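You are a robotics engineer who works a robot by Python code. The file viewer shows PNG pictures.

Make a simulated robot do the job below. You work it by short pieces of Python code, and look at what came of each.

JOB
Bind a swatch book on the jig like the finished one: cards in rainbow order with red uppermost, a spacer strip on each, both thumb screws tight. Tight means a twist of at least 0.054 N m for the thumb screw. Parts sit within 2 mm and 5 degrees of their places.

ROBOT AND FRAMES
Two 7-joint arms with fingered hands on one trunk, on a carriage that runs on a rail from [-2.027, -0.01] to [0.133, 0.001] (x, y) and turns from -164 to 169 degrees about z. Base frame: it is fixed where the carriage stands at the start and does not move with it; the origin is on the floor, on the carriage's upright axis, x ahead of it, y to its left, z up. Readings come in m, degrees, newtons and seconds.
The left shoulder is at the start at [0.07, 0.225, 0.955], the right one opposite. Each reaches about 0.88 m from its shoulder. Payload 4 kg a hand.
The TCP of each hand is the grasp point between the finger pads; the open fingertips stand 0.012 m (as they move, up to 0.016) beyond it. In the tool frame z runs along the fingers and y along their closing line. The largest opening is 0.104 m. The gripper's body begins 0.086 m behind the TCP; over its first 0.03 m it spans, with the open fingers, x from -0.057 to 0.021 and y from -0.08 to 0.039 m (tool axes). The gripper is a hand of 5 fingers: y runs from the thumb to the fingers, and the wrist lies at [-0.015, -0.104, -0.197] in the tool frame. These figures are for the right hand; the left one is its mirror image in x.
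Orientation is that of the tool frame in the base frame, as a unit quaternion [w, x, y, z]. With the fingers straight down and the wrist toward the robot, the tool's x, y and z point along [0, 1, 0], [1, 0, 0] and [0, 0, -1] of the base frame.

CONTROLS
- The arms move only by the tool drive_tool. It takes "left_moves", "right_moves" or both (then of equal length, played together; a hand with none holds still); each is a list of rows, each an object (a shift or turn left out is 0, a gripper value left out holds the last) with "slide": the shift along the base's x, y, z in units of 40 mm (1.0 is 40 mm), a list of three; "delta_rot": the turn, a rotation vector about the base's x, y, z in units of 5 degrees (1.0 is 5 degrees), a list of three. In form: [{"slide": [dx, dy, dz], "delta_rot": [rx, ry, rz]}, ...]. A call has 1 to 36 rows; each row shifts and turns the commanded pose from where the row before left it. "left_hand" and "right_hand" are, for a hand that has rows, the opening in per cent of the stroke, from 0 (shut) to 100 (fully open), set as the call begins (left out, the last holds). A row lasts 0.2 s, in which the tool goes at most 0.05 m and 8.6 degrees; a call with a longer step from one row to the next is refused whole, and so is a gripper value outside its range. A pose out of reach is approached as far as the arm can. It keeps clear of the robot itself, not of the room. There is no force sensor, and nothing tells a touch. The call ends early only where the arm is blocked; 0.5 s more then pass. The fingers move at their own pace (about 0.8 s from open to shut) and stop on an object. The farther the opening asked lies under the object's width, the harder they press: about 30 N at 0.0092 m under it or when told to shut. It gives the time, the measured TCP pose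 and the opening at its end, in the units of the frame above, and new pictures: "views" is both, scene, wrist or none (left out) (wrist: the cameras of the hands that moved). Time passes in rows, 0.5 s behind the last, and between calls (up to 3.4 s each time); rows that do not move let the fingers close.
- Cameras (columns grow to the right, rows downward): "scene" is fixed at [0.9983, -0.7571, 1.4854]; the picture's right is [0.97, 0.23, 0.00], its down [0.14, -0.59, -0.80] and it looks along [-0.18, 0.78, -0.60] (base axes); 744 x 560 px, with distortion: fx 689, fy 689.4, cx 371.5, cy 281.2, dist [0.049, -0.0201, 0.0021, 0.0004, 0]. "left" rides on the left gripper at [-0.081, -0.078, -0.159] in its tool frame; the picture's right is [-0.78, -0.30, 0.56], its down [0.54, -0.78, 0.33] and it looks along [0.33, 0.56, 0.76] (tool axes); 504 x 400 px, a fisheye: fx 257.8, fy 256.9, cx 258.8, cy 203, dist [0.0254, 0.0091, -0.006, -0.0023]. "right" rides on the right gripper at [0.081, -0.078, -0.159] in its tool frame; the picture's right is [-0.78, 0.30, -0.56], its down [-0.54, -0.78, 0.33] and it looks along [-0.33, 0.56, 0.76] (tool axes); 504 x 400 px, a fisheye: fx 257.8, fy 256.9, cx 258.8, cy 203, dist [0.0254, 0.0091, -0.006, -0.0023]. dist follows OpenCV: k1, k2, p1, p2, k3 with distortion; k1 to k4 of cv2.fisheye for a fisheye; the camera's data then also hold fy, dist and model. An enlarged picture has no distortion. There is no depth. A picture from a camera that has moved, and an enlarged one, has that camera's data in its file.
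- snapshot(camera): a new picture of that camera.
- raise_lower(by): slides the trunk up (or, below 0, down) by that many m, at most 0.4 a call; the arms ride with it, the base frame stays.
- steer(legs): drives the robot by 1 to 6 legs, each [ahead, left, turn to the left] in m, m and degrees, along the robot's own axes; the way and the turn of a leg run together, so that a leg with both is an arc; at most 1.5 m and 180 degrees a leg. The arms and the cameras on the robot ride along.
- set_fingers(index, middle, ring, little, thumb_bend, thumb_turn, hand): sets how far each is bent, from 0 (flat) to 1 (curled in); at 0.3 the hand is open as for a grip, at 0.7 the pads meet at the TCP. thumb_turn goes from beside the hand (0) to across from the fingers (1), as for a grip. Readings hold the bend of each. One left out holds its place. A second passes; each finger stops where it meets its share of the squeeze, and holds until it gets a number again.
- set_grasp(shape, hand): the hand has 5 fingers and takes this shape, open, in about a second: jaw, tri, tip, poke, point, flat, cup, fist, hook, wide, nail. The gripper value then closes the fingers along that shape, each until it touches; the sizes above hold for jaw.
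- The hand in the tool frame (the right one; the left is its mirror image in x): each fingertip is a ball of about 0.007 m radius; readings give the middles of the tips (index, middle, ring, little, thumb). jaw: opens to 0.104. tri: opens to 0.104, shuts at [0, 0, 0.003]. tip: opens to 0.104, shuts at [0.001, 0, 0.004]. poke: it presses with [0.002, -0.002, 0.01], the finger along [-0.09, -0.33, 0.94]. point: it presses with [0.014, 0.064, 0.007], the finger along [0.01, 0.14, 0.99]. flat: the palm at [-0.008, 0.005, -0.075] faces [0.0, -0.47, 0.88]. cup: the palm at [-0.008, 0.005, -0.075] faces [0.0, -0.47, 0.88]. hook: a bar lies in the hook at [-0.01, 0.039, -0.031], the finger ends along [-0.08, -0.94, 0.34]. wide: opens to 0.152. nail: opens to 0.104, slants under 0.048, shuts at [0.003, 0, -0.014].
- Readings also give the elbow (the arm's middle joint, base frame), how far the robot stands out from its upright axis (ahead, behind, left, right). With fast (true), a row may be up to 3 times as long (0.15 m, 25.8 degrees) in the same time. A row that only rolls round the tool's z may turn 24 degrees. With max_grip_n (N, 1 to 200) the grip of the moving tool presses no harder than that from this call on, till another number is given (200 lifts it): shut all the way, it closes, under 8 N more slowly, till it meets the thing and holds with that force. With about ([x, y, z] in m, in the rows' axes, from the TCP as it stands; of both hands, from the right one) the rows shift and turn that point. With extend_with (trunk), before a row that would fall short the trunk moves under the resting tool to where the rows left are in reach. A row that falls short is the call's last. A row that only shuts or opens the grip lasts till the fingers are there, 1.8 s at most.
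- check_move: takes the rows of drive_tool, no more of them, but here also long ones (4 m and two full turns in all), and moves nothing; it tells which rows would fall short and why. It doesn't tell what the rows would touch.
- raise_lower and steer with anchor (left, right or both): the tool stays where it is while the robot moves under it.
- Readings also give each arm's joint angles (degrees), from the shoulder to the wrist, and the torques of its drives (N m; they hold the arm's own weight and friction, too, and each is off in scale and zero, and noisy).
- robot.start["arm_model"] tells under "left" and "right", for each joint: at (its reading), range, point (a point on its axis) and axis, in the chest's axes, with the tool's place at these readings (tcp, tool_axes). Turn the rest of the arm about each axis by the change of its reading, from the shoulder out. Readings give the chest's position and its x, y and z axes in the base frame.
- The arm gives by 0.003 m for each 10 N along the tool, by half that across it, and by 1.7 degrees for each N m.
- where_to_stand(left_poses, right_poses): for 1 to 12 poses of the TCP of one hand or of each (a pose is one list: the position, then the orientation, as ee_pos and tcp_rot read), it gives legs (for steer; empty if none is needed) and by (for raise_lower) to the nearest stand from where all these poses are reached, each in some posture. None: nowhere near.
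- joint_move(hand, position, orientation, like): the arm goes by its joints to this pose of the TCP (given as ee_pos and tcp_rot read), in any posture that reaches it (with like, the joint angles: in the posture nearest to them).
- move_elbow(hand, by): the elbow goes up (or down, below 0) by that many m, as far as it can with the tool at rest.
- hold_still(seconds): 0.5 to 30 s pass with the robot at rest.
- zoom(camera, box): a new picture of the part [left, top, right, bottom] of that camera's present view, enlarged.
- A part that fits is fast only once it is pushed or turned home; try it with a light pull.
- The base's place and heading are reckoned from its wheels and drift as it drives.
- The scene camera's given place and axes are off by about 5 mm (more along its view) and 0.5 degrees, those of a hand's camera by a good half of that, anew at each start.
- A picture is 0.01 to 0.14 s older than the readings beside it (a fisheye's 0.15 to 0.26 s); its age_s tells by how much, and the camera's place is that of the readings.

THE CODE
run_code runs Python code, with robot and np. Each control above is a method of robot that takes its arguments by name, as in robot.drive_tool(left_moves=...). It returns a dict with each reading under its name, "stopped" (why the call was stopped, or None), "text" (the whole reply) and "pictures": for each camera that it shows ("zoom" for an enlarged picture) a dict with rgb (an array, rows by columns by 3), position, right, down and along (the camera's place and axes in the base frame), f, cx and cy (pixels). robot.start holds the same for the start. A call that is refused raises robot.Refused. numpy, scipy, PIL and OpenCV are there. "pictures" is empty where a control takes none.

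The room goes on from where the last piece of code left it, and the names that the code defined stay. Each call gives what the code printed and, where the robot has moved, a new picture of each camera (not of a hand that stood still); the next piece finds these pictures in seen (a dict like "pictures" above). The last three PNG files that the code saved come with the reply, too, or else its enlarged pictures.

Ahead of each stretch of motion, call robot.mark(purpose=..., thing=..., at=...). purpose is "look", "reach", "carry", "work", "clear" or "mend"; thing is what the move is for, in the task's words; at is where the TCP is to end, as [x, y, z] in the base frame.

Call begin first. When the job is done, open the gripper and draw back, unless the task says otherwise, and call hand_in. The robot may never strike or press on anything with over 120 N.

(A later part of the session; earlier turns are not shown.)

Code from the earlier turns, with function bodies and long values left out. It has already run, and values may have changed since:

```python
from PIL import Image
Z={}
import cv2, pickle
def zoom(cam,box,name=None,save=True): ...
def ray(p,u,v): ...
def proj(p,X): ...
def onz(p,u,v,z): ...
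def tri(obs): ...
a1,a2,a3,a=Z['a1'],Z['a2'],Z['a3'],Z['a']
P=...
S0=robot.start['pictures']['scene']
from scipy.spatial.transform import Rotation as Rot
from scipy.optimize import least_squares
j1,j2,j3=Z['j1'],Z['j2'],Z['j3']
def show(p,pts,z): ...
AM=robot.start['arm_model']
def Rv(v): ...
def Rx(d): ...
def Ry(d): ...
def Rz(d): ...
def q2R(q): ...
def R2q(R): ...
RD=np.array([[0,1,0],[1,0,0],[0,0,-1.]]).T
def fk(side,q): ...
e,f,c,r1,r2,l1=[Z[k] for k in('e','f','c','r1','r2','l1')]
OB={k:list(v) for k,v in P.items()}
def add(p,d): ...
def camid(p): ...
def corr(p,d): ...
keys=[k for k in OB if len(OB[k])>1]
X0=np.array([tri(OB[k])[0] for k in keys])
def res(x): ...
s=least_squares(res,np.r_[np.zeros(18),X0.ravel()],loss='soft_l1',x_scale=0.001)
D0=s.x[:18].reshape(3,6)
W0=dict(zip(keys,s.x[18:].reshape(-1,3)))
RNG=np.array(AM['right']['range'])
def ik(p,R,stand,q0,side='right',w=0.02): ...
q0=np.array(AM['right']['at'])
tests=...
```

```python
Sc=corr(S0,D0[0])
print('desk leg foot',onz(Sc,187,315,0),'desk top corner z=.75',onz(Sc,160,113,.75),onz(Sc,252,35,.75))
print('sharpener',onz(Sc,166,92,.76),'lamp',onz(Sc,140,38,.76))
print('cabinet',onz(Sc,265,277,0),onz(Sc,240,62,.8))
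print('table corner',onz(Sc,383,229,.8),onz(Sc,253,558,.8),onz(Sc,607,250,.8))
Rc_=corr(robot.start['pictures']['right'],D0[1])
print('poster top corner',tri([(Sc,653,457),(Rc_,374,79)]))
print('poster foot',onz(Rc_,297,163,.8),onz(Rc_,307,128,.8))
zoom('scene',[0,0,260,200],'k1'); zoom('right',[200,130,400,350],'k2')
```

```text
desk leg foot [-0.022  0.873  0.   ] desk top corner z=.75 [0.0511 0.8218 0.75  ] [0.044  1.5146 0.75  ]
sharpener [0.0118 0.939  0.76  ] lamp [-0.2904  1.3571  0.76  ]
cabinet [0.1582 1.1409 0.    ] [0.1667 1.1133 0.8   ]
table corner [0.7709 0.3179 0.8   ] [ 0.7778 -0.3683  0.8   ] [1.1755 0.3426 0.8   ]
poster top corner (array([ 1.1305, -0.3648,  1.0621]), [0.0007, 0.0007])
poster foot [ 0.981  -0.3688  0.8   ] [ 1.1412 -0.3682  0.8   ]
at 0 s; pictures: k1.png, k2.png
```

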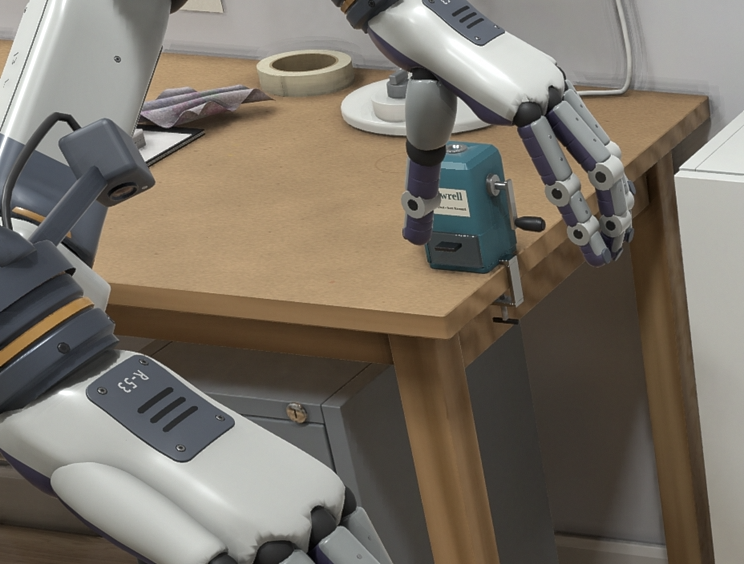

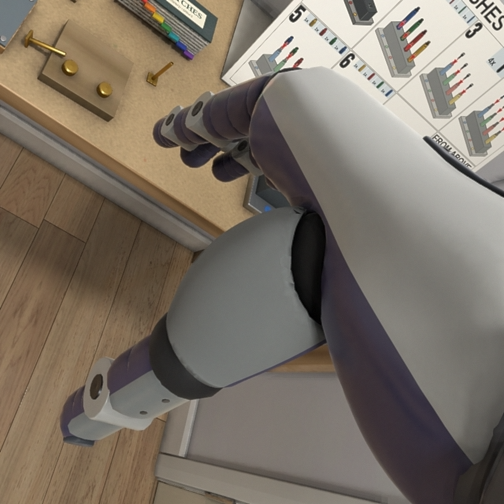

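```python
robot.mark(purpose='reach',thing='standing post',at=[0.902,-0.274,0.836])
r=robot.steer(legs=[[0.130,0,0],[0,0,28]])
print(r['text']); last=r
```

```text
clock: 2.8
left_ee_pos: [0.371, 0.4524, 1.0604]
left_tcp_rot: [0.0, 0.51, 0.86, 0.0]
left_width: 0.1035
left_shape: jaw
left_bend: [0.3, 0.3, 0.3, 0.3, 0.3, 0.97]
left_fingertips: [[-0.0061, 0.0572, 0.0035], [0.0111, 0.059, 0.0036], [0.0281, 0.0597, -0.0003], [0.0427, 0.0578, -0.019], [-0.0002, -0.0597, 0.0019]]
left_joint angles: [2.1, 128.8, 34.7, 112.1, 117.1, -73.0, 40.8]
left_joint torques: [5.21, 5.58, 4.46, -4.09, -0.34, 0.48, 0.0]
left_elbow: [-0.0366, 0.4613, 1.1767]
right_ee_pos: [0.727, 0.0957, 1.0682]
right_tcp_rot: [0.0, 0.511, 0.859, 0.0]
right_width: 0.1039
right_shape: jaw
right_bend: [0.3, 0.3, 0.3, 0.3, 0.3, 0.97]
right_fingertips: [[0.0057, 0.0587, 0.0032], [-0.0111, 0.06, 0.0044], [-0.0285, 0.0589, 0.0004], [-0.0428, 0.0565, -0.0192], [-0.0007, -0.0589, 0.0025]]
right_joint angles: [109.2, 37.7, -61.3, 87.8, -105.3, 106.5, -135.7]
right_joint torques: [17.97, -4.07, 5.06, 0.19, -0.53, -0.08, 0.3]
right_elbow: [0.615, -0.209, 1.0555]
trunk travel left (down, up): [-0.45, 0.49]
robot x, y, heading: [0.1284, -0.0002, 28.6]
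stands out: [0.647, 2.152, 1.234, 0.499]
chest position: [0.1285, 0.001, 0.9543]
chest axes: [[0.8787, 0.4774, 0.0], [-0.4774, 0.8787, 0.0004], [0.0002, -0.0003, 1.0]]
at 3 s; pictures: scene, right, left
```

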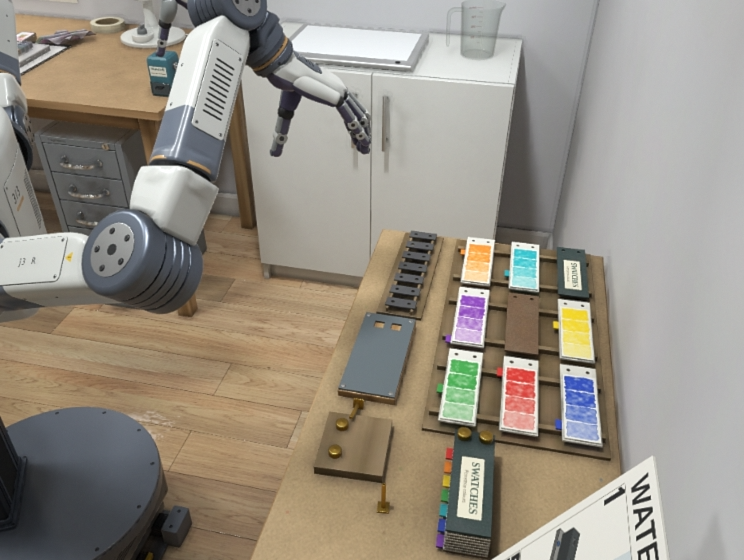

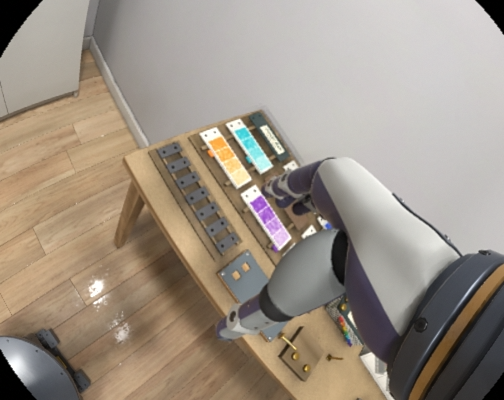

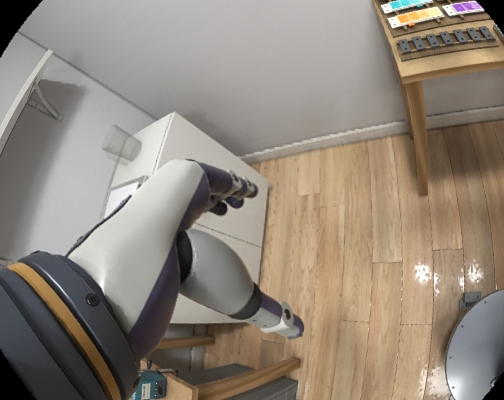

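```python
from scipy.ndimage import gaussian_filter, map_coordinates
from scipy.optimize import minimize
from PIL import ImageDraw
def pose(r=None):
    r=r or last; return np.array(r['right_ee_pos'],float),q2R(r['right_tcp_rot'])
def camR(p): return np.array([p['right'],p['down'],p['along']],float).T
def cfix(p,d):   # correction in the camera's own frame
    R=camR(p); q=dict(p); q['position']=np.array(p['position'])+R@d[:3]
    Rn=R@Rv(d[3:]); q['right'],q['down'],q['along']=Rn.T
    return q
def bfix(p,b):   # drift of the base: x,y,z,yaw about (0.85,0)
    q=dict(p); R=Rv([0,0,b[3]]); c=np.array([0.85,0,0]); q['position']=R@(np.array(p['position'])-c)+c+b[:3]
    for k in('right','down','along'): q[k]=R@np.array(p[k])
    return q
def tocam(p,d): R=camR(p); return np.r_[R.T@d[:3],R.T@d[3:]]
CAL={'scene':tocam(S0,D0[0]),'right':tocam(robot.start['pictures']['right'],D0[1]),'left':tocam(robot.start['pictures']['left'],D0[2])}
BASE={0:np.zeros(4),1:np.zeros(4)}; STAND=1; SHOT=1
def fx(p):
    q=cfix(p,CAL[p['cam']])
    if p['cam']!='scene': q=bfix(q,BASE[p['stand']])
    if 'shot' in p and p['shot'] in SD: q=cfix(q,SD[p['shot']])
    return q
SD={}
def tag(p,cam): p['cam']=cam; p['stand']=STAND; p['shot']=(cam,SHOT) ; return p
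def full(cam): return tag(robot.snapshot(camera=cam)['pictures'][cam],cam)
FULL={}
def cur(cam):
    if FULL.get(cam,{}).get('shot')!=(cam,SHOT): FULL[cam]=full(cam)
    return FULL[cam]
def zat(cam,X,half=42,name=None):
    P_=cur(cam); u,v=proj(fx(P_),X)[0]; H,Wd=P_['rgb'].shape[:2]
    hx,hy=(half,half) if cam!='scene' else (half*1.32,half)
    u=np.clip(u,hx,Wd-hx); v=np.clip(v,hy,H-hy)
    p=tag(zoom(cam,[u-hx,v-hy,u+hx,v+hy]),cam)
    if name: Z[name]=p; Image.fromarray(p['rgb']).save(name+'.png')
    return p
def sample(img,uv): return map_coordinates(img,[uv[:,1],uv[:,0]],order=1,mode='nearest')
def ortho(q,C,half,res,Rp=np.eye(3)):
    hx,hy=(half,half) if np.isscalar(half) else half
    gx=np.arange(-hx,hx+1e-9,res); gy=np.arange(hy,-hy-1e-9,-res); xx,yy=np.meshgrid(gx,gy)
    X=np.array(C)+np.c_[xx.ravel(),yy.ravel(),0*xx.ravel()]@Rp.T
    uv=proj(q,X).astype(np.float32).reshape(*xx.shape,2)
    return cv2.remap(np.ascontiguousarray(q['rgb']),uv[...,0],uv[...,1],cv2.INTER_CUBIC)
def fitcirc(q,X,r=0.0028,search=0.004,res=0.00008,Rp=np.eye(3),ang=None):
    half=search+r+0.001; im=ortho(q,X,half,res,Rp); g=gaussian_filter(np.sqrt(im.astype(float)+4),(1.5,1.5,0)); n=(im.shape[0]-1)/2
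    c0=half/res
    th=np.linspace(0,2*np.pi,48,endpoint=False) if ang is None else np.radians(np.linspace(ang[0],ang[1],40))
    cs=np.c_[np.cos(th),-np.sin(th)]
    def sc(C,rr):
        C=np.atleast_2d(C); pts=C[:,None,:]+cs[None]*(rr+2); pin=C[:,None,:]+cs[None]*(rr-2)
        d=0
        for k in range(3): d=d+(sample(g[...,k],pts.reshape(-1,2))-sample(g[...,k],pin.reshape(-1,2)))**2
        return (d**0.25).reshape(len(C),-1).mean(1)
    s=np.arange(-search,search+1e-9,2*res)/res; G=np.array(np.meshgrid(s,s)).reshape(2,-1).T+c0
    v=sc(G,r/res); b=G[np.argmax(v)]
    o=minimize(lambda x:-sc(x[:2],x[2])[0],np.r_[b,r/res],method='Nelder-Mead',options=dict(initial_simplex=np.r_[b,r/res]+np.r_[np.zeros((1,3)),np.eye(3)],xatol=.05,fatol=1e-4))
    Xn=np.array(X)+Rp@np.array([(o.x[0]-c0)*res,-(o.x[1]-c0)*res,0])
    vis=im.copy()
    for t in cs[::3]: cv2.circle(vis,tuple(np.round(o.x[:2]+t*o.x[2]).astype(int)),1,(255,0,0),-1)
    return Xn,o.x[2]*res,-o.fun,vis
def sheet(ims,name,cols=6,size=160,labels=None):
    rows=(len(ims)+cols-1)//cols; S=Image.new('RGB',(cols*size,rows*size))
    for i,im in enumerate(ims):
        t=Image.fromarray(im).resize((size,size))
        if labels: ImageDraw.Draw(t).text((2,2),labels[i],fill=(255,255,0))
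        S.paste(t,((i%cols)*size,(i//cols)*size))
    S.save(name+'.png')
W={k:v.copy() for k,v in W0.items()}
OBS=[]  # (key, light picture, u, v)
def light(p): return {k:v for k,v in p.items() if k!='rgb'}
def measure(cam,groups,search=0.004,name='m',keep=True,half=42,pics=None):
    ims=[];lab=[];out=[]
    for gi,g in enumerate(groups):
        ks=[g+'L',g+'R'] if g+'L' in W else [g]
        p=pics[gi] if pics else zat(cam,np.mean([W[k] for k in ks],0),half); q=fx(p)
        for k in ks:
            if g.startswith('riv') and not pics: p=zat(cam,W[k],half); q=fx(p)
            Xn,rr,s,vis=fitcirc(q,W[k],0.0028 if not k.startswith('riv') else 0.0026,search)
            out.append((k,light(p),*proj(q,Xn)[0])); ims.append(vis); lab.append('%s r%.2f s%.2f\n%s'%(k,rr*1e3,s,np.round((Xn-W[k])[:2]*1e3,1)))
    sheet(ims,name,labels=lab); return out
o1=measure('right',['sp1','sp2','sp3','sp4','sp5','sp6','sp7','violet','orange','cyan','front','rivF'],0.008,'m1')
o2=measure('scene',['sp1','sp2','sp3','sp4','sp5','sp6','sp7','violet','orange','cyan','front','back','yellow','green','red','blue','rivF','riv'],0.003,'m2')
p,R=pose(); pr=cur('right'); print(R.T@(pr['position']-p))
```

```text
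[ 0.081  -0.0795 -0.1587]
at 3 s; pictures: m1.png, m2.png
```

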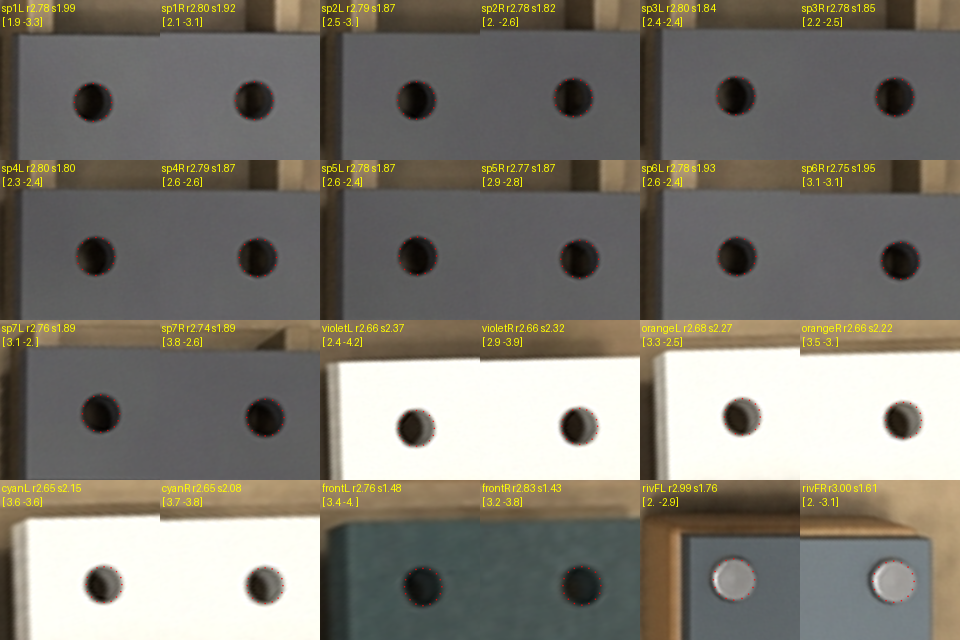

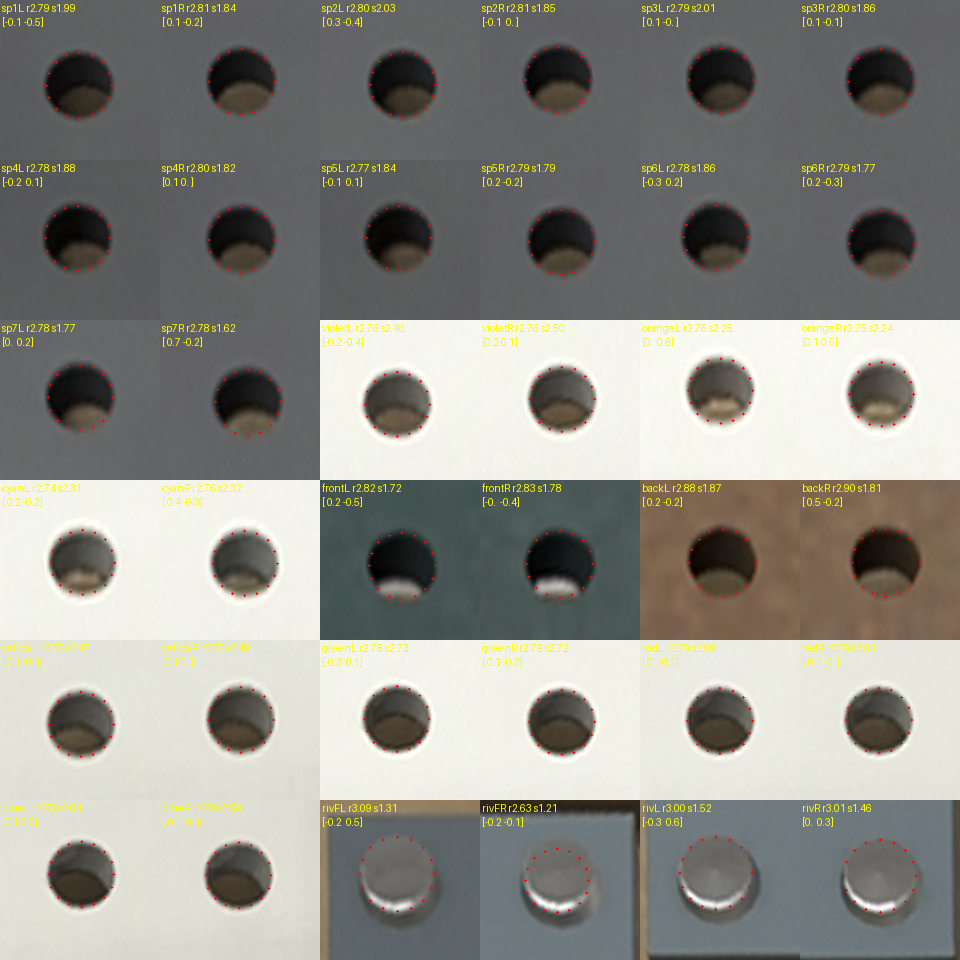

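```python
OBS=[o for o in o1+o2 if not o[0].startswith('riv')]
def old(p,cam): p=dict(p); p['cam']=cam; p['stand']=0; p['shot']=(cam,0); return p
o3=measure('right',['sp1','sp2','sp3','sp4','sp5','sp6','sp7','orange','cyan','violet','back','green','red','blue'],0.003,'m3',pics=[old(r1,'right')]*9+[old(r2,'right')]*5)
o4=measure('left',['sp2','sp3','sp4','sp5','sp6','sp7','orange','cyan','front','violet','back','yellow'],0.003,'m4',pics=[old(l1,'left')]*12)
robot.mark(purpose='reach',thing='leaning post',at=[0.839,-0.142,0.815])
last=robot.set_grasp(shape='tip',hand='right'); SHOT+=1
for k in('right_ee_pos','right_tcp_rot','right_width','right_bend','right_fingertips'): print(k,last[k])
zoom('scene',[240,40,400,170],'k1')
```

```text
right_ee_pos [0.7266, 0.0961, 1.0683]
right_tcp_rot [-0.001, 0.511, 0.86, 0.0]
right_width 0.1032
right_bend [0.31, 0.9, 0.92, 0.92, 0.3, 0.97]
right_fingertips [[0.0016, 0.0582, 0.0034], [-0.009, -0.0038, -0.0421], [-0.0249, -0.0082, -0.0498], [-0.0363, -0.0088, -0.0553], [-0.0007, -0.0589, 0.0025]]
at 4 s; pictures: scene, m3.png, m4.png, k1.png
```

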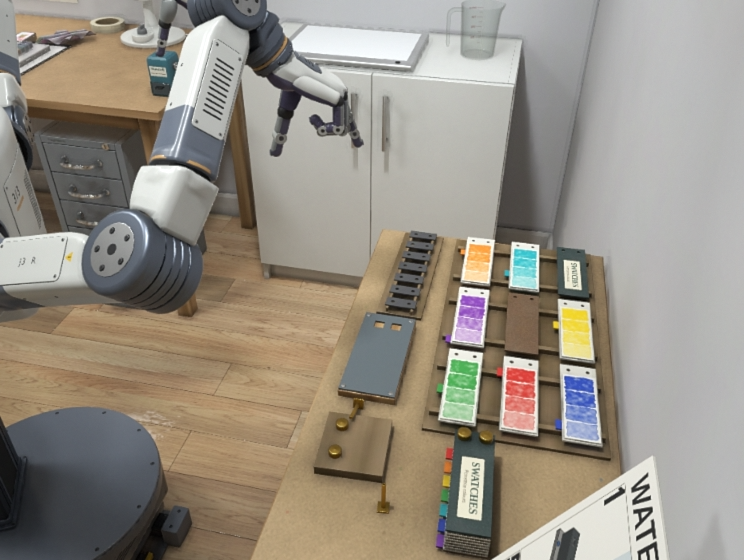

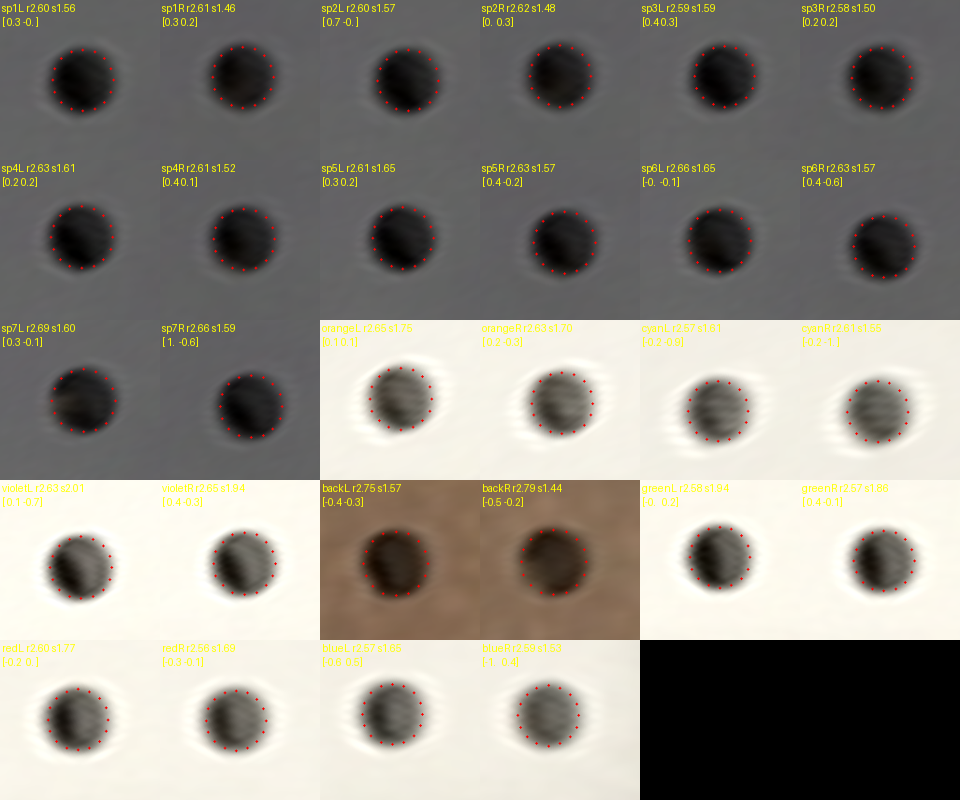

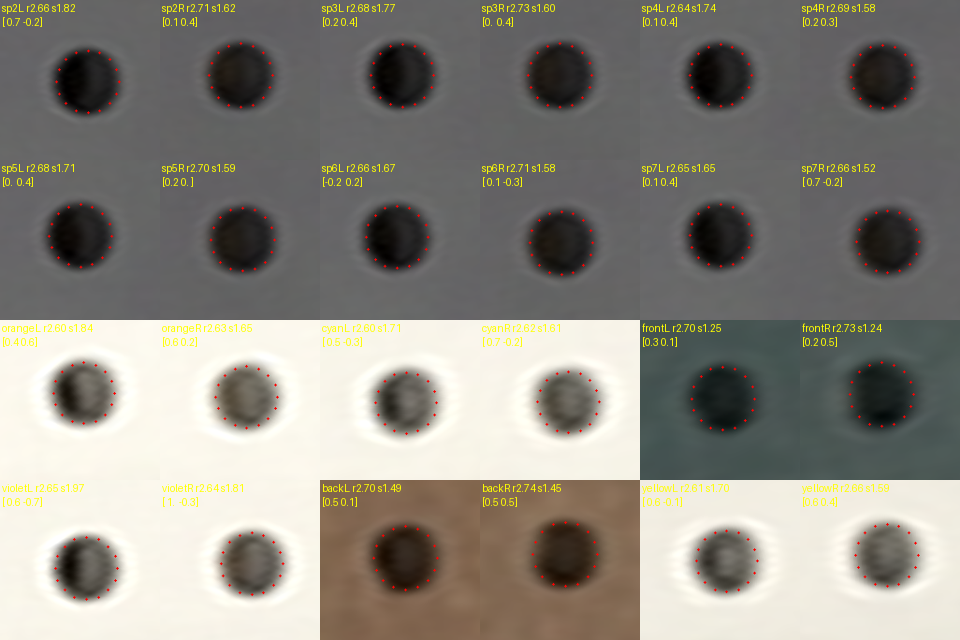

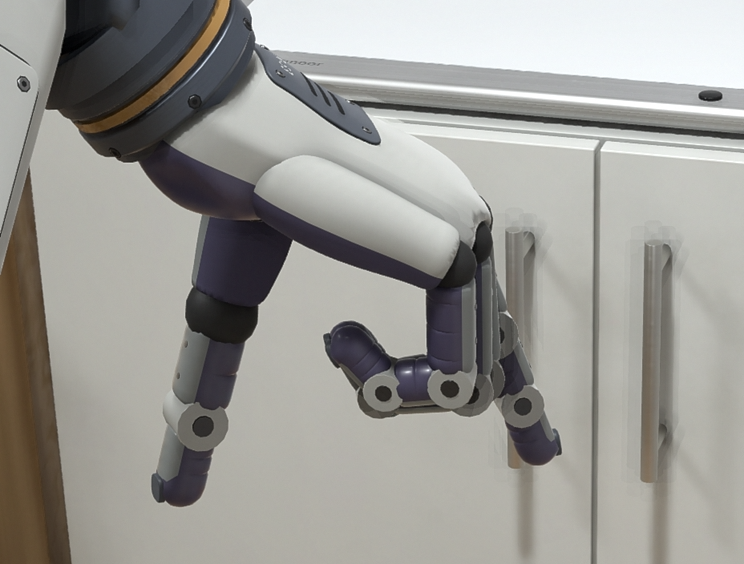

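```python
OBS+=o3+o4
CARDS=['orange','cyan','violet','yellow','green','red','blue']; SPS=['sp%d'%i for i in range(1,8)]
from scipy.sparse import lil_matrix
def BA(anchor,verbose=True):
    keys=sorted({o[0] for o in OBS if sum(1 for p in OBS if p[0]==o[0])>1}); obs=[o for o in OBS if o[0] in keys]
    shots=sorted({o[1]['shot'] for o in obs if o[1]['cam']!='scene'}); stands=sorted({o[1]['stand'] for o in obs if o[1]['cam']!='scene'}-{anchor})
    cams=['scene','right','left']; n1=18; n2=n1+4*len(stands); n3=n2+6*len(shots)
    grp={}
    for o in obs: grp.setdefault((o[1]['cam'],o[1]['shot'] if o[1]['cam']!='scene' else 0,o[1]['stand'] if o[1]['cam']!='scene' else 0),[]).append(o)
    G=[]
    for (cam,sh,st),os_ in grp.items():
        p0=os_[0][1]; R=camR(p0)
        d=np.array([R.T@ray(o[1],o[2],o[3])[1] for o in os_]); G.append((cam,sh,st,p0,d,[keys.index(o[0]) for o in os_]))
    def unpack(x):
        for i,c_ in enumerate(cams): CAL[c_]=x[6*i:6*i+6].copy()
        BASE[anchor]=np.zeros(4)
        for i,s_ in enumerate(stands): BASE[s_]=x[n1+4*i:n1+4*i+4].copy()
        for i,s_ in enumerate(shots): SD[s_]=x[n2+6*i:n2+6*i+6].copy()
        return x[n3:].reshape(-1,3)
    sig=np.r_[[.005]*3+[np.radians(.5)]*3,([.003]*3+[np.radians(.3)]*3)*2,[.005,.005,.0005,np.radians(.7)]*len(stands),([.0006]*3+[np.radians(.08)]*3)*len(shots)]
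    def rs(x):
        X=unpack(x); r=[]
        for cam,sh,st,p0,d,idx in G:
            q=fx(p0); c_=(X[idx]-q['position'])@camR(q); c_/=np.linalg.norm(c_,axis=1)[:,None]
            r.append(((c_-d)/(0.00012 if cam=='scene' else 0.0003)).ravel())
        r.append(x[:n3]/sig)
        for g_ in (CARDS,SPS,['front','back']):
            z=np.array([X[keys.index(g+s)][2] for g in g_ for s in 'LR' if g+s in keys]); r.append((z-z.mean())/0.00005)
        dd=np.array([np.linalg.norm(X[keys.index(g+'L')]-X[keys.index(g+'R')]) for g in CARDS+SPS+['front','back']]); r.append((dd-0.026)/0.0001)
        return np.concatenate(r)
    x0=np.r_[np.concatenate([CAL[c_] for c_ in cams]),np.concatenate([BASE.get(s_,np.zeros(4)) for s_ in stands]),np.concatenate([SD.get(s_,np.zeros(6)) for s_ in shots]),np.array([W[k] for k in keys]).ravel()]
    s=least_squares(rs,x0,loss='soft_l1',x_scale=0.001,max_nfev=60); X=unpack(s.x)
    for k,Xk in zip(keys,X): W[k]=Xk.copy()
    cov=np.linalg.pinv(s.jac.T@s.jac); sd=np.sqrt(np.diag(cov))
    if verbose:
        print('rms',np.sqrt(np.mean(s.fun**2)))
        for i,c_ in enumerate(cams): print(c_,(CAL[c_][:3]*1e3).round(2),np.degrees(CAL[c_][3:]).round(2),'sd',(sd[6*i:6*i+3]*1e3).round(2))
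        for s_ in stands: print('stand',s_,(BASE[s_][:3]*1e3).round(2),np.degrees(BASE[s_][3]).round(2))
        for s_ in shots: print(s_,(SD[s_][:3]*1e3).round(2),np.degrees(SD[s_][3:]).round(2))
        print('pitch',np.mean([np.linalg.norm(W[g+'L']-W[g+'R']) for g in CARDS+SPS]),'point sd',sd[n3:n3+3]*1e3)
BA(1)
for g in CARDS+SPS+['front','back']:
    d=W[g+'R']-W[g+'L']; print(g,(W[g+'L']+W[g+'R'])/2,np.degrees(np.arctan2(d[1],d[0])).round(2))
```

```text
rms 0.21552570415581654
scene [-1.45 -0.4  -2.43] [ 0.62  0.33 -0.27] sd [3.8  3.22 3.06]
right [-1.49 -0.69  4.01] [ 0.03 -0.16  0.09] sd [2.32 2.09 2.81]
left [-0.73 -0.48 -1.87] [-0.25 -0.05  0.06] sd [2.35 2.35 2.8 ]
stand 0 [ 0.59 -3.58  0.  ] -0.2
('left', 0) [-0.03 -0.02 -0.06] [-0.01 -0.    0.  ]
('right', 0) [-0.01  0.02  0.07] [ 0.02 -0.    0.04]
('right', 1) [-0.05 -0.05  0.02] [-0.01 -0.01 -0.03]
pitch 0.025998356227677606 point sd [2.6083 2.8057 2.7809]
orange [0.9588 0.2937 0.8151] 1.69
cyan [1.0367 0.2959 0.8151] 1.68
violet [0.9632 0.1409 0.8151] 1.69
yellow [1.1192 0.1453 0.8151] 1.65
green [ 0.9677 -0.0121  0.8151] 1.65
red [ 1.0456 -0.0098  0.8151] 1.55
blue [ 1.1236 -0.0075  0.8151] 1.66
sp1 [0.8539 0.0875 0.8141] -0.34
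sp2 [0.854  0.1215 0.8141] -0.29
sp3 [0.8542 0.1555 0.8141] -0.29
sp4 [0.8544 0.1895 0.8141] -0.29
sp5 [0.8545 0.2234 0.8141] -0.31
sp6 [0.8547 0.2574 0.8141] -0.29
sp7 [0.8549 0.2914 0.8141] -0.32
front [1.1147 0.2981 0.8155] 1.64
back [1.0413 0.1431 0.8155] 1.55
at 4 s; pictures: none, as the robot has not moved
```

```python
def overlay(p,polys=(),pts=(),name='ov',scale=1,q=None):
    q=q or fx(p); im=Image.fromarray(p['rgb']); 
    if scale!=1: im=im.resize((int(im.width*scale),int(im.height*scale)),Image.BICUBIC)
    d=ImageDraw.Draw(im)
    for poly in polys:
        uv=(proj(q,poly)+0.5)*scale-0.5; d.line([tuple(t) for t in uv],fill=(255,0,0),width=1)
    for X in pts:
        u,v=(proj(q,X)[0]+0.5)*scale-0.5; d.line([(u-4,v),(u+4,v)],fill=(0,255,0)); d.line([(u,v-4),(u,v+4)],fill=(0,255,0))
    if name: im.save(name+'.png')
    return im
def ballrim(q,C,r=0.007):
    d=np.array(C)-q['position']; d/=np.linalg.norm(d); a=np.cross(d,[0,0,1.]); a/=np.linalg.norm(a); b=np.cross(d,a)
    t=np.linspace(0,2*np.pi,50); return C+r*(np.outer(np.cos(t),a)+np.outer(np.sin(t),b))
def tips(r=None):
    r=r or last; p,R=pose(r); T=np.array(r['right_fingertips']); return p+T@R.T
zat('scene',[0.841,-0.145,0.812],25,'k1')
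T=tips(); ims=[]
for i in (0,4):
    p=zat('right',T[i],25); ims.append(overlay(p,[ballrim(fx(p),T[i])],[T[i]],None))
S=Image.new('RGB',(1008,504)); S.paste(ims[0],(0,0)); S.paste(ims[1],(504,0)); S.save('k2.png')
zat('right',[0.841,-0.145,0.812],25,'k3')
```

```text
at 4 s; pictures: k1.png, k2.png, k3.png
```

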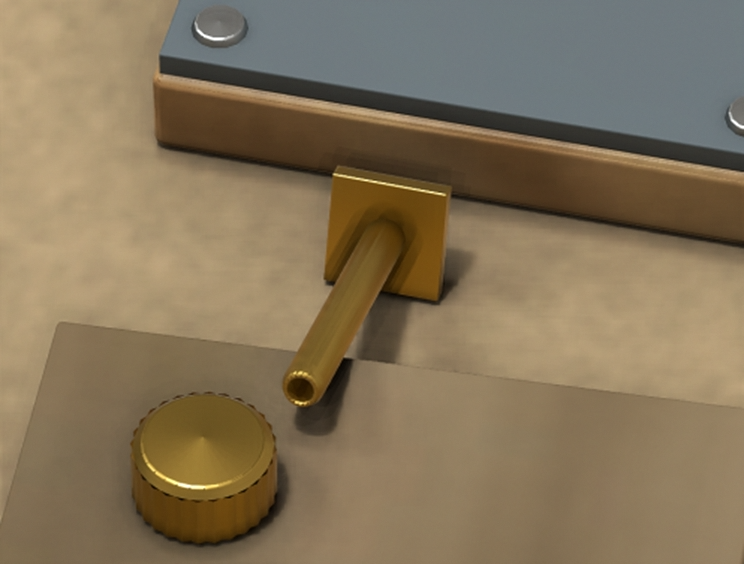

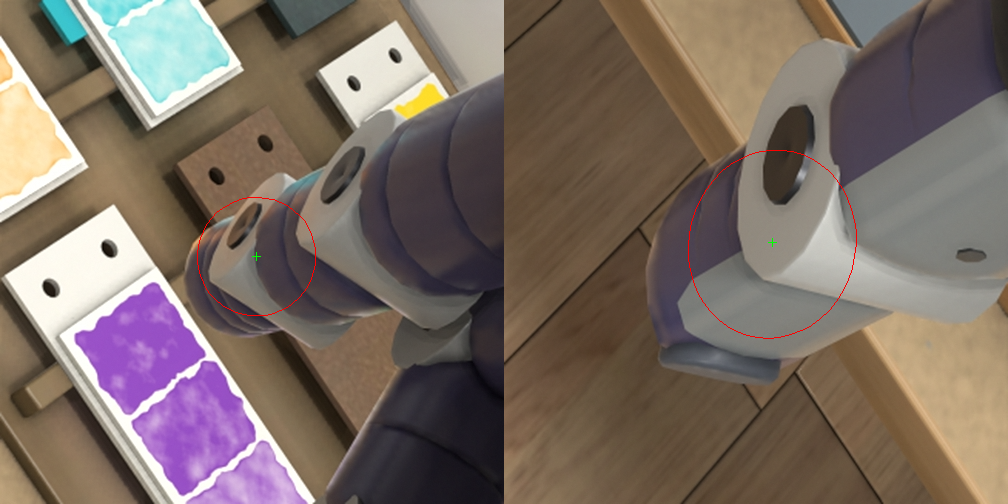

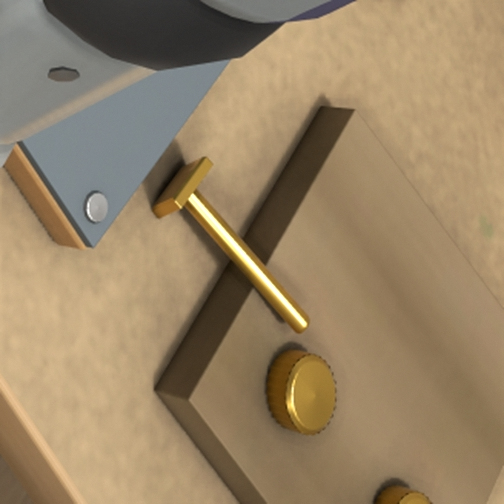

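```python
PD=dict(a=0.0138,t=0.0026,L=0.0425,r=0.0025,rt=0.002)
def box_edges(C,R,h,cam,n=6,sil_only=False):
    out=[]; lc=R.T@(cam-C)
    for ax in range(3):
        o=[i for i in range(3) if i!=ax]
        for s1 in(-1,1):
            for s2 in(-1,1):
                v1=s1*lc[o[0]]>h[o[0]]; v2=s2*lc[o[1]]>h[o[1]]
                if (v1!=v2) or (v1 and v2 and not sil_only):
                    m=max(2,int(n*h[ax]/max(h))); P_=np.zeros((m,3)); P_[:,ax]=np.linspace(-.8,.8,m)*h[ax]; P_[:,o[0]]=s1*h[o[0]]; P_[:,o[1]]=s2*h[o[1]]
                    out.append(C+P_@R.T)
    return out
def cyl_edges(A,B,r,cam,n=12):
    ax=(B-A)/np.linalg.norm(B-A); d=A-cam; s=np.cross(ax,d); s/=np.linalg.norm(s)
    t=np.linspace(0,1,n)[:,None]; return [A+(B-A)*t+k*r*s for k in(-1,1)]
def circ(C,R,r,a0=0,a1=360,n=17):
    t=np.radians(np.linspace(a0,a1,n)); return C+r*(np.outer(np.cos(t),R[:,0])+np.outer(np.sin(t),R[:,1]))
def post_model(C,R,cam,D=PD,z0=0.008):
    ax=R[:,2]; out=box_edges(C+ax*D['t']/2,R,np.array([D['a']/2,D['a']/2,D['t']/2]),cam)
    out+=cyl_edges(C+ax*z0,C+ax*(D['L']-0.004),D['r'],cam)
    l=R.T@(C+ax*D['L']-cam); a=np.degrees(np.arctan2(l[1],l[0]))
    out.append(circ(C+ax*D['L'],R,D['rt'],a-80,a+80,9))
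    return out
def edgefit(x0,model,pics,sig,ws=(8,4,2.5),mask=None,verbose=True):
    # model(x,cam,i)-> polylines ; ws in px
    x=np.array(x0,float); qs=[fx(p) if 'cam' in p else p for p in pics]
    gs=[gaussian_filter(np.sqrt(p['rgb'].astype(float)+4),(1,1,0)) for p in pics]
    for w in ws:
        T=[]; cams=[q['position'] for q in qs]
        for i,(q,g) in enumerate(zip(qs,gs)):
            pl=model(x,q['position'],i); U=[];N=[]
            for poly in pl:
                uv=proj(q,poly); t=np.gradient(uv,axis=0); t/=np.linalg.norm(t,axis=1)[:,None]+1e-9; U.append(uv); N.append(np.c_[-t[:,1],t[:,0]])
            U=np.vstack(U);N=np.vstack(N); s=np.arange(-w,w+.01,.25)
            pts=U[:,None]+N[:,None]*s[None,:,None]; d=0
            for k in range(3): d=d+(sample(g[...,k],(pts+N[:,None]).reshape(-1,2))-sample(g[...,k],(pts-N[:,None]).reshape(-1,2)))**2
            d=np.sqrt(d).reshape(len(U),-1); j=np.argmax(d*np.exp(-.25*(s/w)**2),1); st=d[np.arange(len(U)),j]
            ok=(j>0)&(j<len(s)-1)&(st>0.35)&(U[:,0]>3)&(U[:,1]>3)&(U[:,0]<g.shape[1]-3)&(U[:,1]<g.shape[0]-3)
            if mask: ok&=mask(i,U,np.vstack(pl))
            T.append((U+N*s[j][:,None],N,ok*np.minimum(st,1.5)/1.5))
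        def rs(y):
            r=[]
            for i,(q,(U,N,wt)) in enumerate(zip(qs,T)):
                Xs=np.vstack(model(y,q['position'],i))
                if len(Xs)!=len(U): r.append(np.full(len(U),3.)); continue
                r.append(((proj(q,Xs)-U)*N).sum(1)*wt)
            return np.r_[np.concatenate(r),(y-x0)/sig]
        s_=least_squares(rs,x,loss='cauchy',f_scale=0.8,x_scale=np.array(sig),diff_step=None); x=s_.x
    if verbose: print('inliers',[(int((t[2]>0).sum()),len(t[2])) for t in T],'med',np.median(np.abs(s_.fun[s_.fun!=0])).round(2))
    return x
def side(ims,name,h=504):
    ims=[im.resize((int(im.width*h/im.height),h),Image.LANCZOS) for im in ims]
    S=Image.new('RGB',(sum(i.width for i in ims),h)); x=0
    for im in ims: S.paste(im,(x,0)); x+=im.width
    S.save(name+'.png')
k1,k3=Z['k1'],Z['k3']
tipL,er=tri([(fx(k1),301,387),(fx(k3),303,325),(fx(old(a2,'right')),204,233),(fx(old(a3,'left')),213,231)]); print(tipL,er)
cl=tri([(fx(k1),333,177),(fx(k3),177,208)]); cr=tri([(fx(k1),449,193),(fx(k3),212,163)]); print(cl,cr)
ps=zat('scene',[0.905,-0.275,0.82],25); pr_=zat('right',[0.905,-0.275,0.82],16)
tS=tri([(fx(old(j3,'scene')),307,147),(fx(old(Z['g'],'right')),338,316),(fx(old(a3,'left')),319,12)]); print(tS)
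print(tri([(fx(old(j3,'scene')),301,375),(fx(old(Z['g'],'right')),307,340),(fx(old(a3,'left')),310,92)]))
def pm(x,cam,i): return post_model(x[:3],Rz(x[3]),cam,dict(PD,a=x[4],t=x[5],L=x[6],r=x[7],rt=x[8]))
xs=edgefit([tS[0][0],tS[0][1],tS[0][2]-0.0425,8,0.0138,0.0026,0.0425,.0025,.002],pm,[ps,pr_,old(a3,'left')],[.002,.002,.002,5,.001,.001,.002,.0003,.0003]); print(xs*[1,1,1,1,1e3,1e3,1e3,1e3,1e3])
side([overlay(p,pm(xs,fx(p)['position'],0),name=None) for p in (ps,pr_)],'k2')
```

```text
[ 0.838  -0.1682  0.8181] [0.0006, 0.0009, 0.0009, 0.0006]
(array([ 0.8314, -0.1271,  0.8101]), [0.0002, 0.0002]) (array([ 0.8456, -0.1272,  0.811 ]), [0.0002, 0.0002])
(array([ 0.9039, -0.2759,  0.8409]), [0.0005, 0.0003, 0.0003])
(array([ 0.9039, -0.2759,  0.8009]), [0.0004, 0.0004, 0.0009])
inliers [(73, 75), (32, 75), (70, 75)] med 0.48
[ 0.9042 -0.2753  0.7974  8.0766 14.0163  2.879  43.401   2.4528  1.5475]
at 4 s; pictures: k2.png
```

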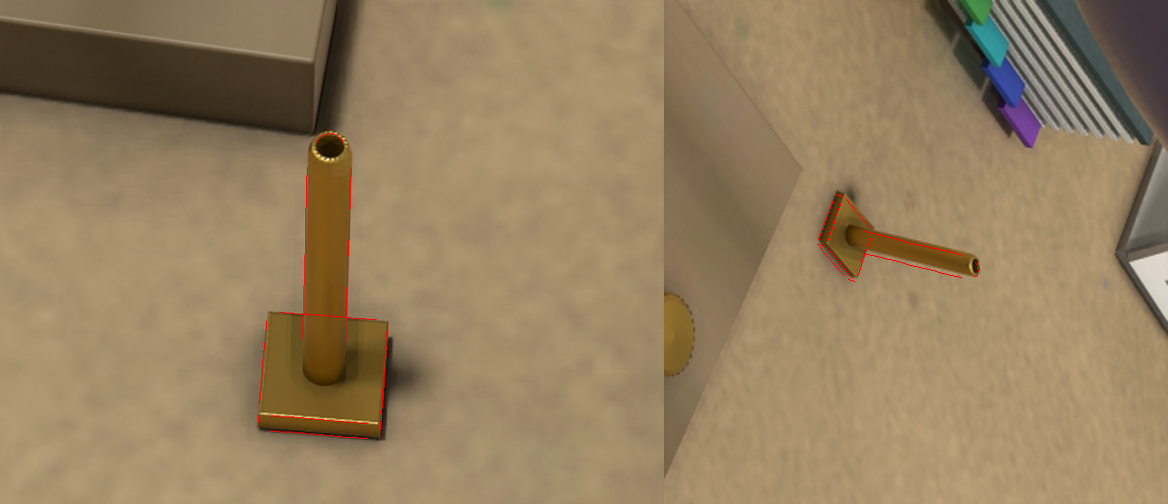

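```python
PD=dict(a=0.014,t=0.003,L=0.0434,r=0.0025,rt=0.0015)
from scipy.spatial.transform import Slerp
def path_rows(p0,R0,wps,v=0.04,w=7.5,blend=0.03,vend=None):
    P_=[np.array(p0,float)]+[np.array(a[0],float) for a in wps]; Rs=[R0]
    for a in wps: Rs.append(Rs[-1] if len(a)<2 or a[1] is None else a[1])
    vs=[a[2] if len(a)>2 else v for a in wps]
    dur=[max(np.linalg.norm(P_[i+1]-P_[i])/vs[i],np.degrees(Rot.from_matrix(Rs[i+1]@Rs[i].T).magnitude())/w,1e-3) for i in range(len(wps))]
    T=np.r_[0,np.cumsum(dur)]; sl=Slerp(T,Rot.from_matrix(np.array(Rs))); P_=np.array(P_)
    n=max(1,int(np.ceil(T[-1]-1e-6)))
    if n>=3:
        st=np.r_[0.5,np.ones(n-1),0.5]; 
    else: st=np.ones(n)
    ts=np.r_[0,np.cumsum(st)]/st.sum()*T[-1]; ts=np.clip(ts,0,T[-1])
    pp=np.array([np.interp(ts,T,P_[:,k]) for k in range(3)]).T; rr=sl(ts)
    rows=[]
    for i in range(len(ts)-1):
        rows.append(dict(slide=[float(t) for t in (pp[i+1]-pp[i])/0.04],delta_rot=[float(t) for t in np.degrees((rr[i+1]*rr[i].inv()).as_rotvec())/5]))
    return rows
LOG=[]
def report(r,tp=None,tR=None):
    p,R=pose(r); s='t%.1f pos %s'%(r['clock'],p)
    if tp is not None: s+=' err mm %s deg %s'%(((p-tp)*1e3).round(1),np.degrees(Rot.from_matrix(R@tR.T).as_rotvec()).round(2))
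    print(s,'w',r['right_width'],'stopped',r['stopped'],'\n q',r['right_joint angles'],'chest z',r['chest position'][2],'tips',r['right_fingertips'][0],r['right_fingertips'][4])
def go(wps,hand=None,v=0.04,w=7.5,check=False,start=None,pre=0,post=0,**kw):
    global last,SHOT
    p0,R0=start or pose(); rows=path_rows(p0,R0,wps,v,w)
    z=dict(slide=[0,0,0],delta_rot=[0,0,0]); rows=[z]*pre+rows+[z]*post
    tp=np.array(wps[-1][0]); tR=[a[1] for a in [(0,R0)]+list(wps) if len(a)>1 and a[1] is not None][-1]
    if check:
        print(len(rows),robot.check_move(right_moves=rows)['text']); return
    if hand is not None: kw['right_hand']=float(hand)
    last=robot.drive_tool(right_moves=rows,**kw); SHOT+=1; LOG.append((tp,tR,last)); report(last,tp,tR)
    return last
def lm(x,cam,i): return post_model(x[:3],Rz(x[3])@Rx(90-x[4])@Rz(x[5]),cam)
xl=edgefit([0.8385,-0.1268,0.8035,-0.7,19.5,0],lm,[k1,k3,old(a2,'right'),old(a3,'left')],[.002,.002,.002,3,3,2]); print(xl)
side([overlay(p,lm(xl,fx(p)['position'],0),name=None) for p in (k1,k3)],'k2')
Rg=Rx(15)@RD
robot.mark(purpose='reach',thing='leaning post',at=[0.838,-0.142,0.813])
go([([0.825,-0.06,0.915],Rx(8)@RD)],hand=30)
```

```text
inliers [(70, 75), (49, 75), (49, 75), (53, 75)] med 0.78
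[ 0.8383 -0.1278  0.8036 -0.5381 20.5307  0.2926]
t5.7 pos [ 0.8259 -0.0625  0.9146] err mm [ 0.9 -2.5 -0.4] deg [-0.22  0.01 -0.08] w 0.0263 stopped None 
 q [92.5, 65.9, -66.5, 100.1, -113.9, 90.7, -119.9] chest z 0.9542 tips [0.0001, 0.0205, 0.0049] [0.0, -0.0224, 0.0029]
at 6 s; pictures: scene, right, k2.png
```

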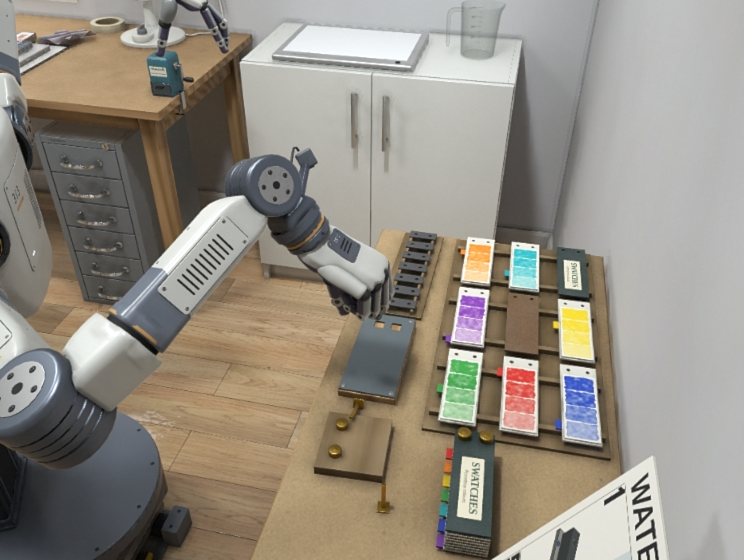

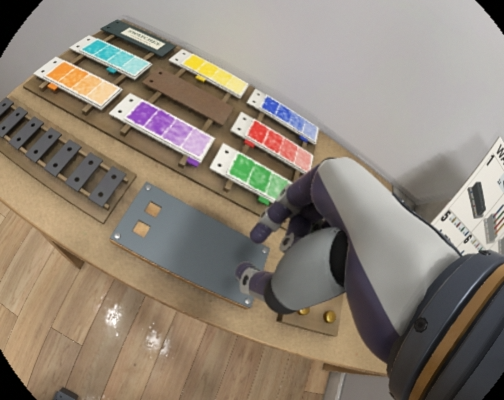

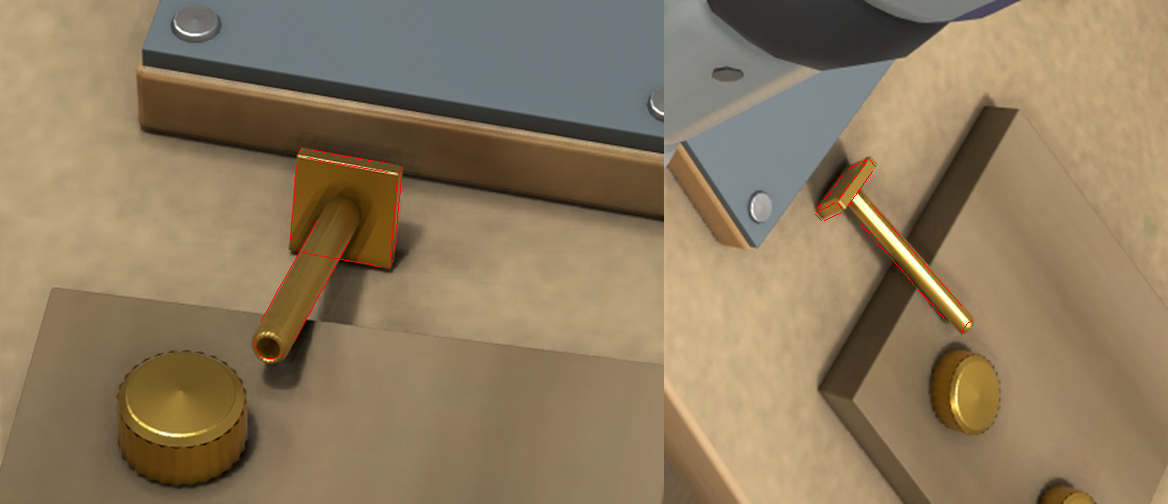

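```python
o5=measure('right',['sp1','sp2','sp3','sp4','violet','orange','cyan','front','back','yellow','green','red','blue'],0.005,'m1')
p,R=pose(); pr=cur('right'); print(R.T@(pr['position']-p), R.T@camR(pr))
OBS+=o5; BA(1)
T=tips(); p=zat('right',(T[0]+T[4])/2,42); im1=overlay(p,[ballrim(fx(p),T[i]) for i in(0,4)],[T[0],T[4]],None)
p=zat('scene',(T[0]+T[4])/2,35); im2=overlay(p,[ballrim(fx(p),T[i]) for i in(0,4)],[T[0],T[4]],None)
side([im1,im2],'k2')
pj=zat('right',[0.845,0.035,0.812],42,'k3')
```

```text
[ 0.0814 -0.0792 -0.1595] [[-0.7756 -0.5348 -0.3353]
 [ 0.2943 -0.7763  0.5574]
 [-0.5584  0.3336  0.7595]]
rms 0.2821505291286968
scene [ 1.19 -0.23 -2.62] [ 0.61  0.37 -0.25] sd [3.25 2.7  2.6 ]
right [ 0.78 -1.54  6.34] [ 0.14 -0.26  0.04] sd [1.98 1.65 2.78]
left [ 0.3  -3.11 -1.88] [-0.34 -0.09 -0.02] sd [2.09 2.28 2.73]
stand 0 [ 1.57 -1.96 -0.04] -0.35
('left', 0) [ 0.01 -0.09 -0.06] [-0.02 -0.01 -0.  ]
('right', 0) [-0.12  0.02  0.08] [-0.01  0.03  0.01]
('right', 1) [-0.1  -0.54  0.12] [-0.07  0.02  0.08]
('right', 3) [ 0.26  0.38 -0.09] [ 0.14 -0.09 -0.11]
pitch 0.025998868732619834 point sd [2.3035 2.2647 2.7658]
at 6 s; pictures: m1.png, k2.png, k3.png
```

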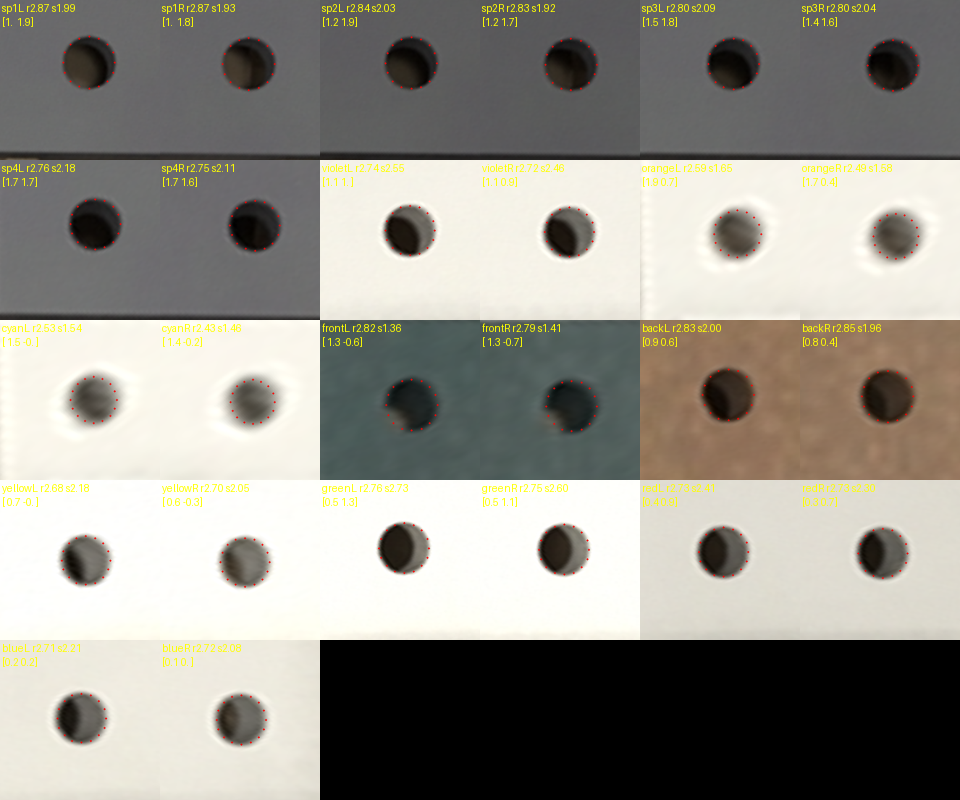

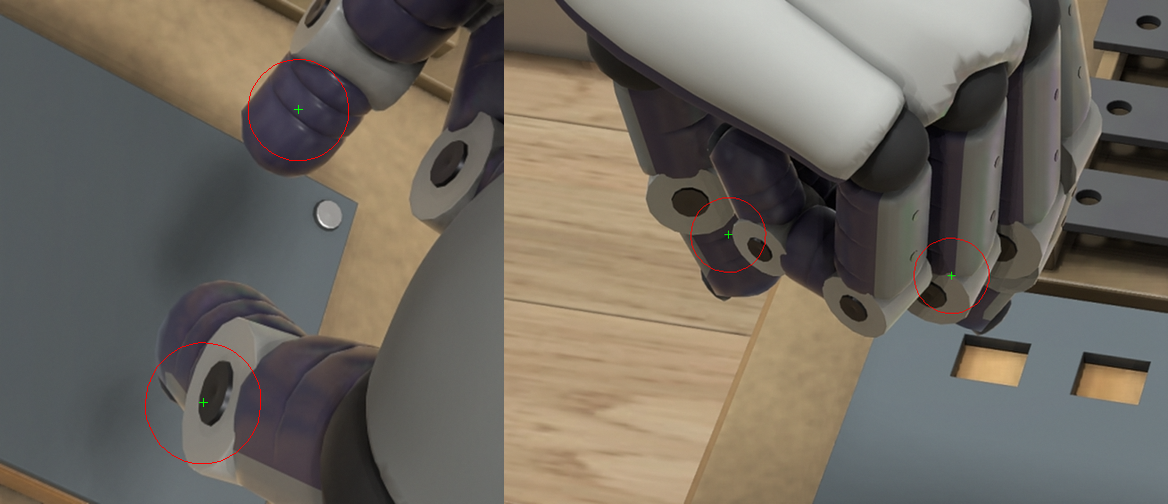

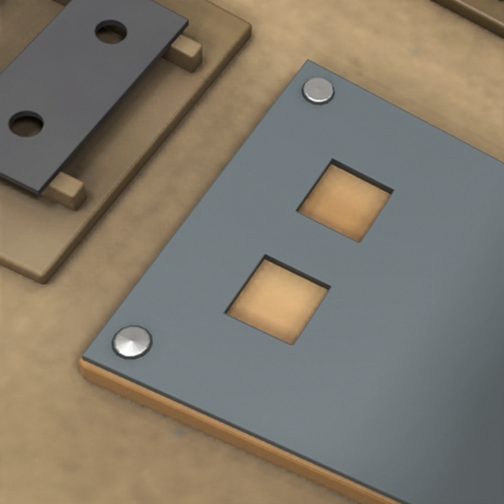

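```python
r=robot.snapshot(camera='right'); print(r.keys()); print(r['text']); print(r['pictures']['right']['position'],pr['position'])
print(last['right_bend'],last['right_fingertips'])
```

```text
dict_keys(['stopped', 'text', 'taken', 'pictures'])
taken
[ 0.7468 -0.0033  1.0837] [ 0.7468 -0.0033  1.0837]
[0.58, 0.93, 0.95, 0.96, 0.6, 1.0] [[0.0001, 0.0205, 0.0049], [-0.0088, -0.0042, -0.047], [-0.0255, -0.0069, -0.055], [-0.0366, -0.0079, -0.0616], [0.0, -0.0224, 0.0029]]
at 6 s; pictures: none, as the robot has not moved
```

```python
T=tips(); pa=zat('right',(T[0]+T[4])/2,42,'k1'); pb=zat('scene',(T[0]+T[4])/2-[0,0,0.005],24,'k2')
p,R=pose()
print({k:pa[k] for k in('f','cx','cy')},{k:pb[k] for k in('f','cx','cy')})
for nm,uv in (('index',(293,125)),('thumb',(221,342))):
    o,d=ray(fx(pa),*uv); i=0 if nm=='index' else 4
    X=o+d*((T[i]-o)@d); print(nm,R.T@(X-p),last['right_fingertips'][i])
```

```text
{'f': 1451.4, 'cx': 292.8, 'cy': -56.6} {'f': 8112.6, 'cx': 536.7, 'cy': -79.6}
index [-0.0003  0.0185  0.0058] [0.0001, 0.0205, 0.0049]
thumb [ 0.0014 -0.0154  0.001 ] [0.0, -0.0224, 0.0029]
at 6 s; pictures: k1.png, k2.png
```

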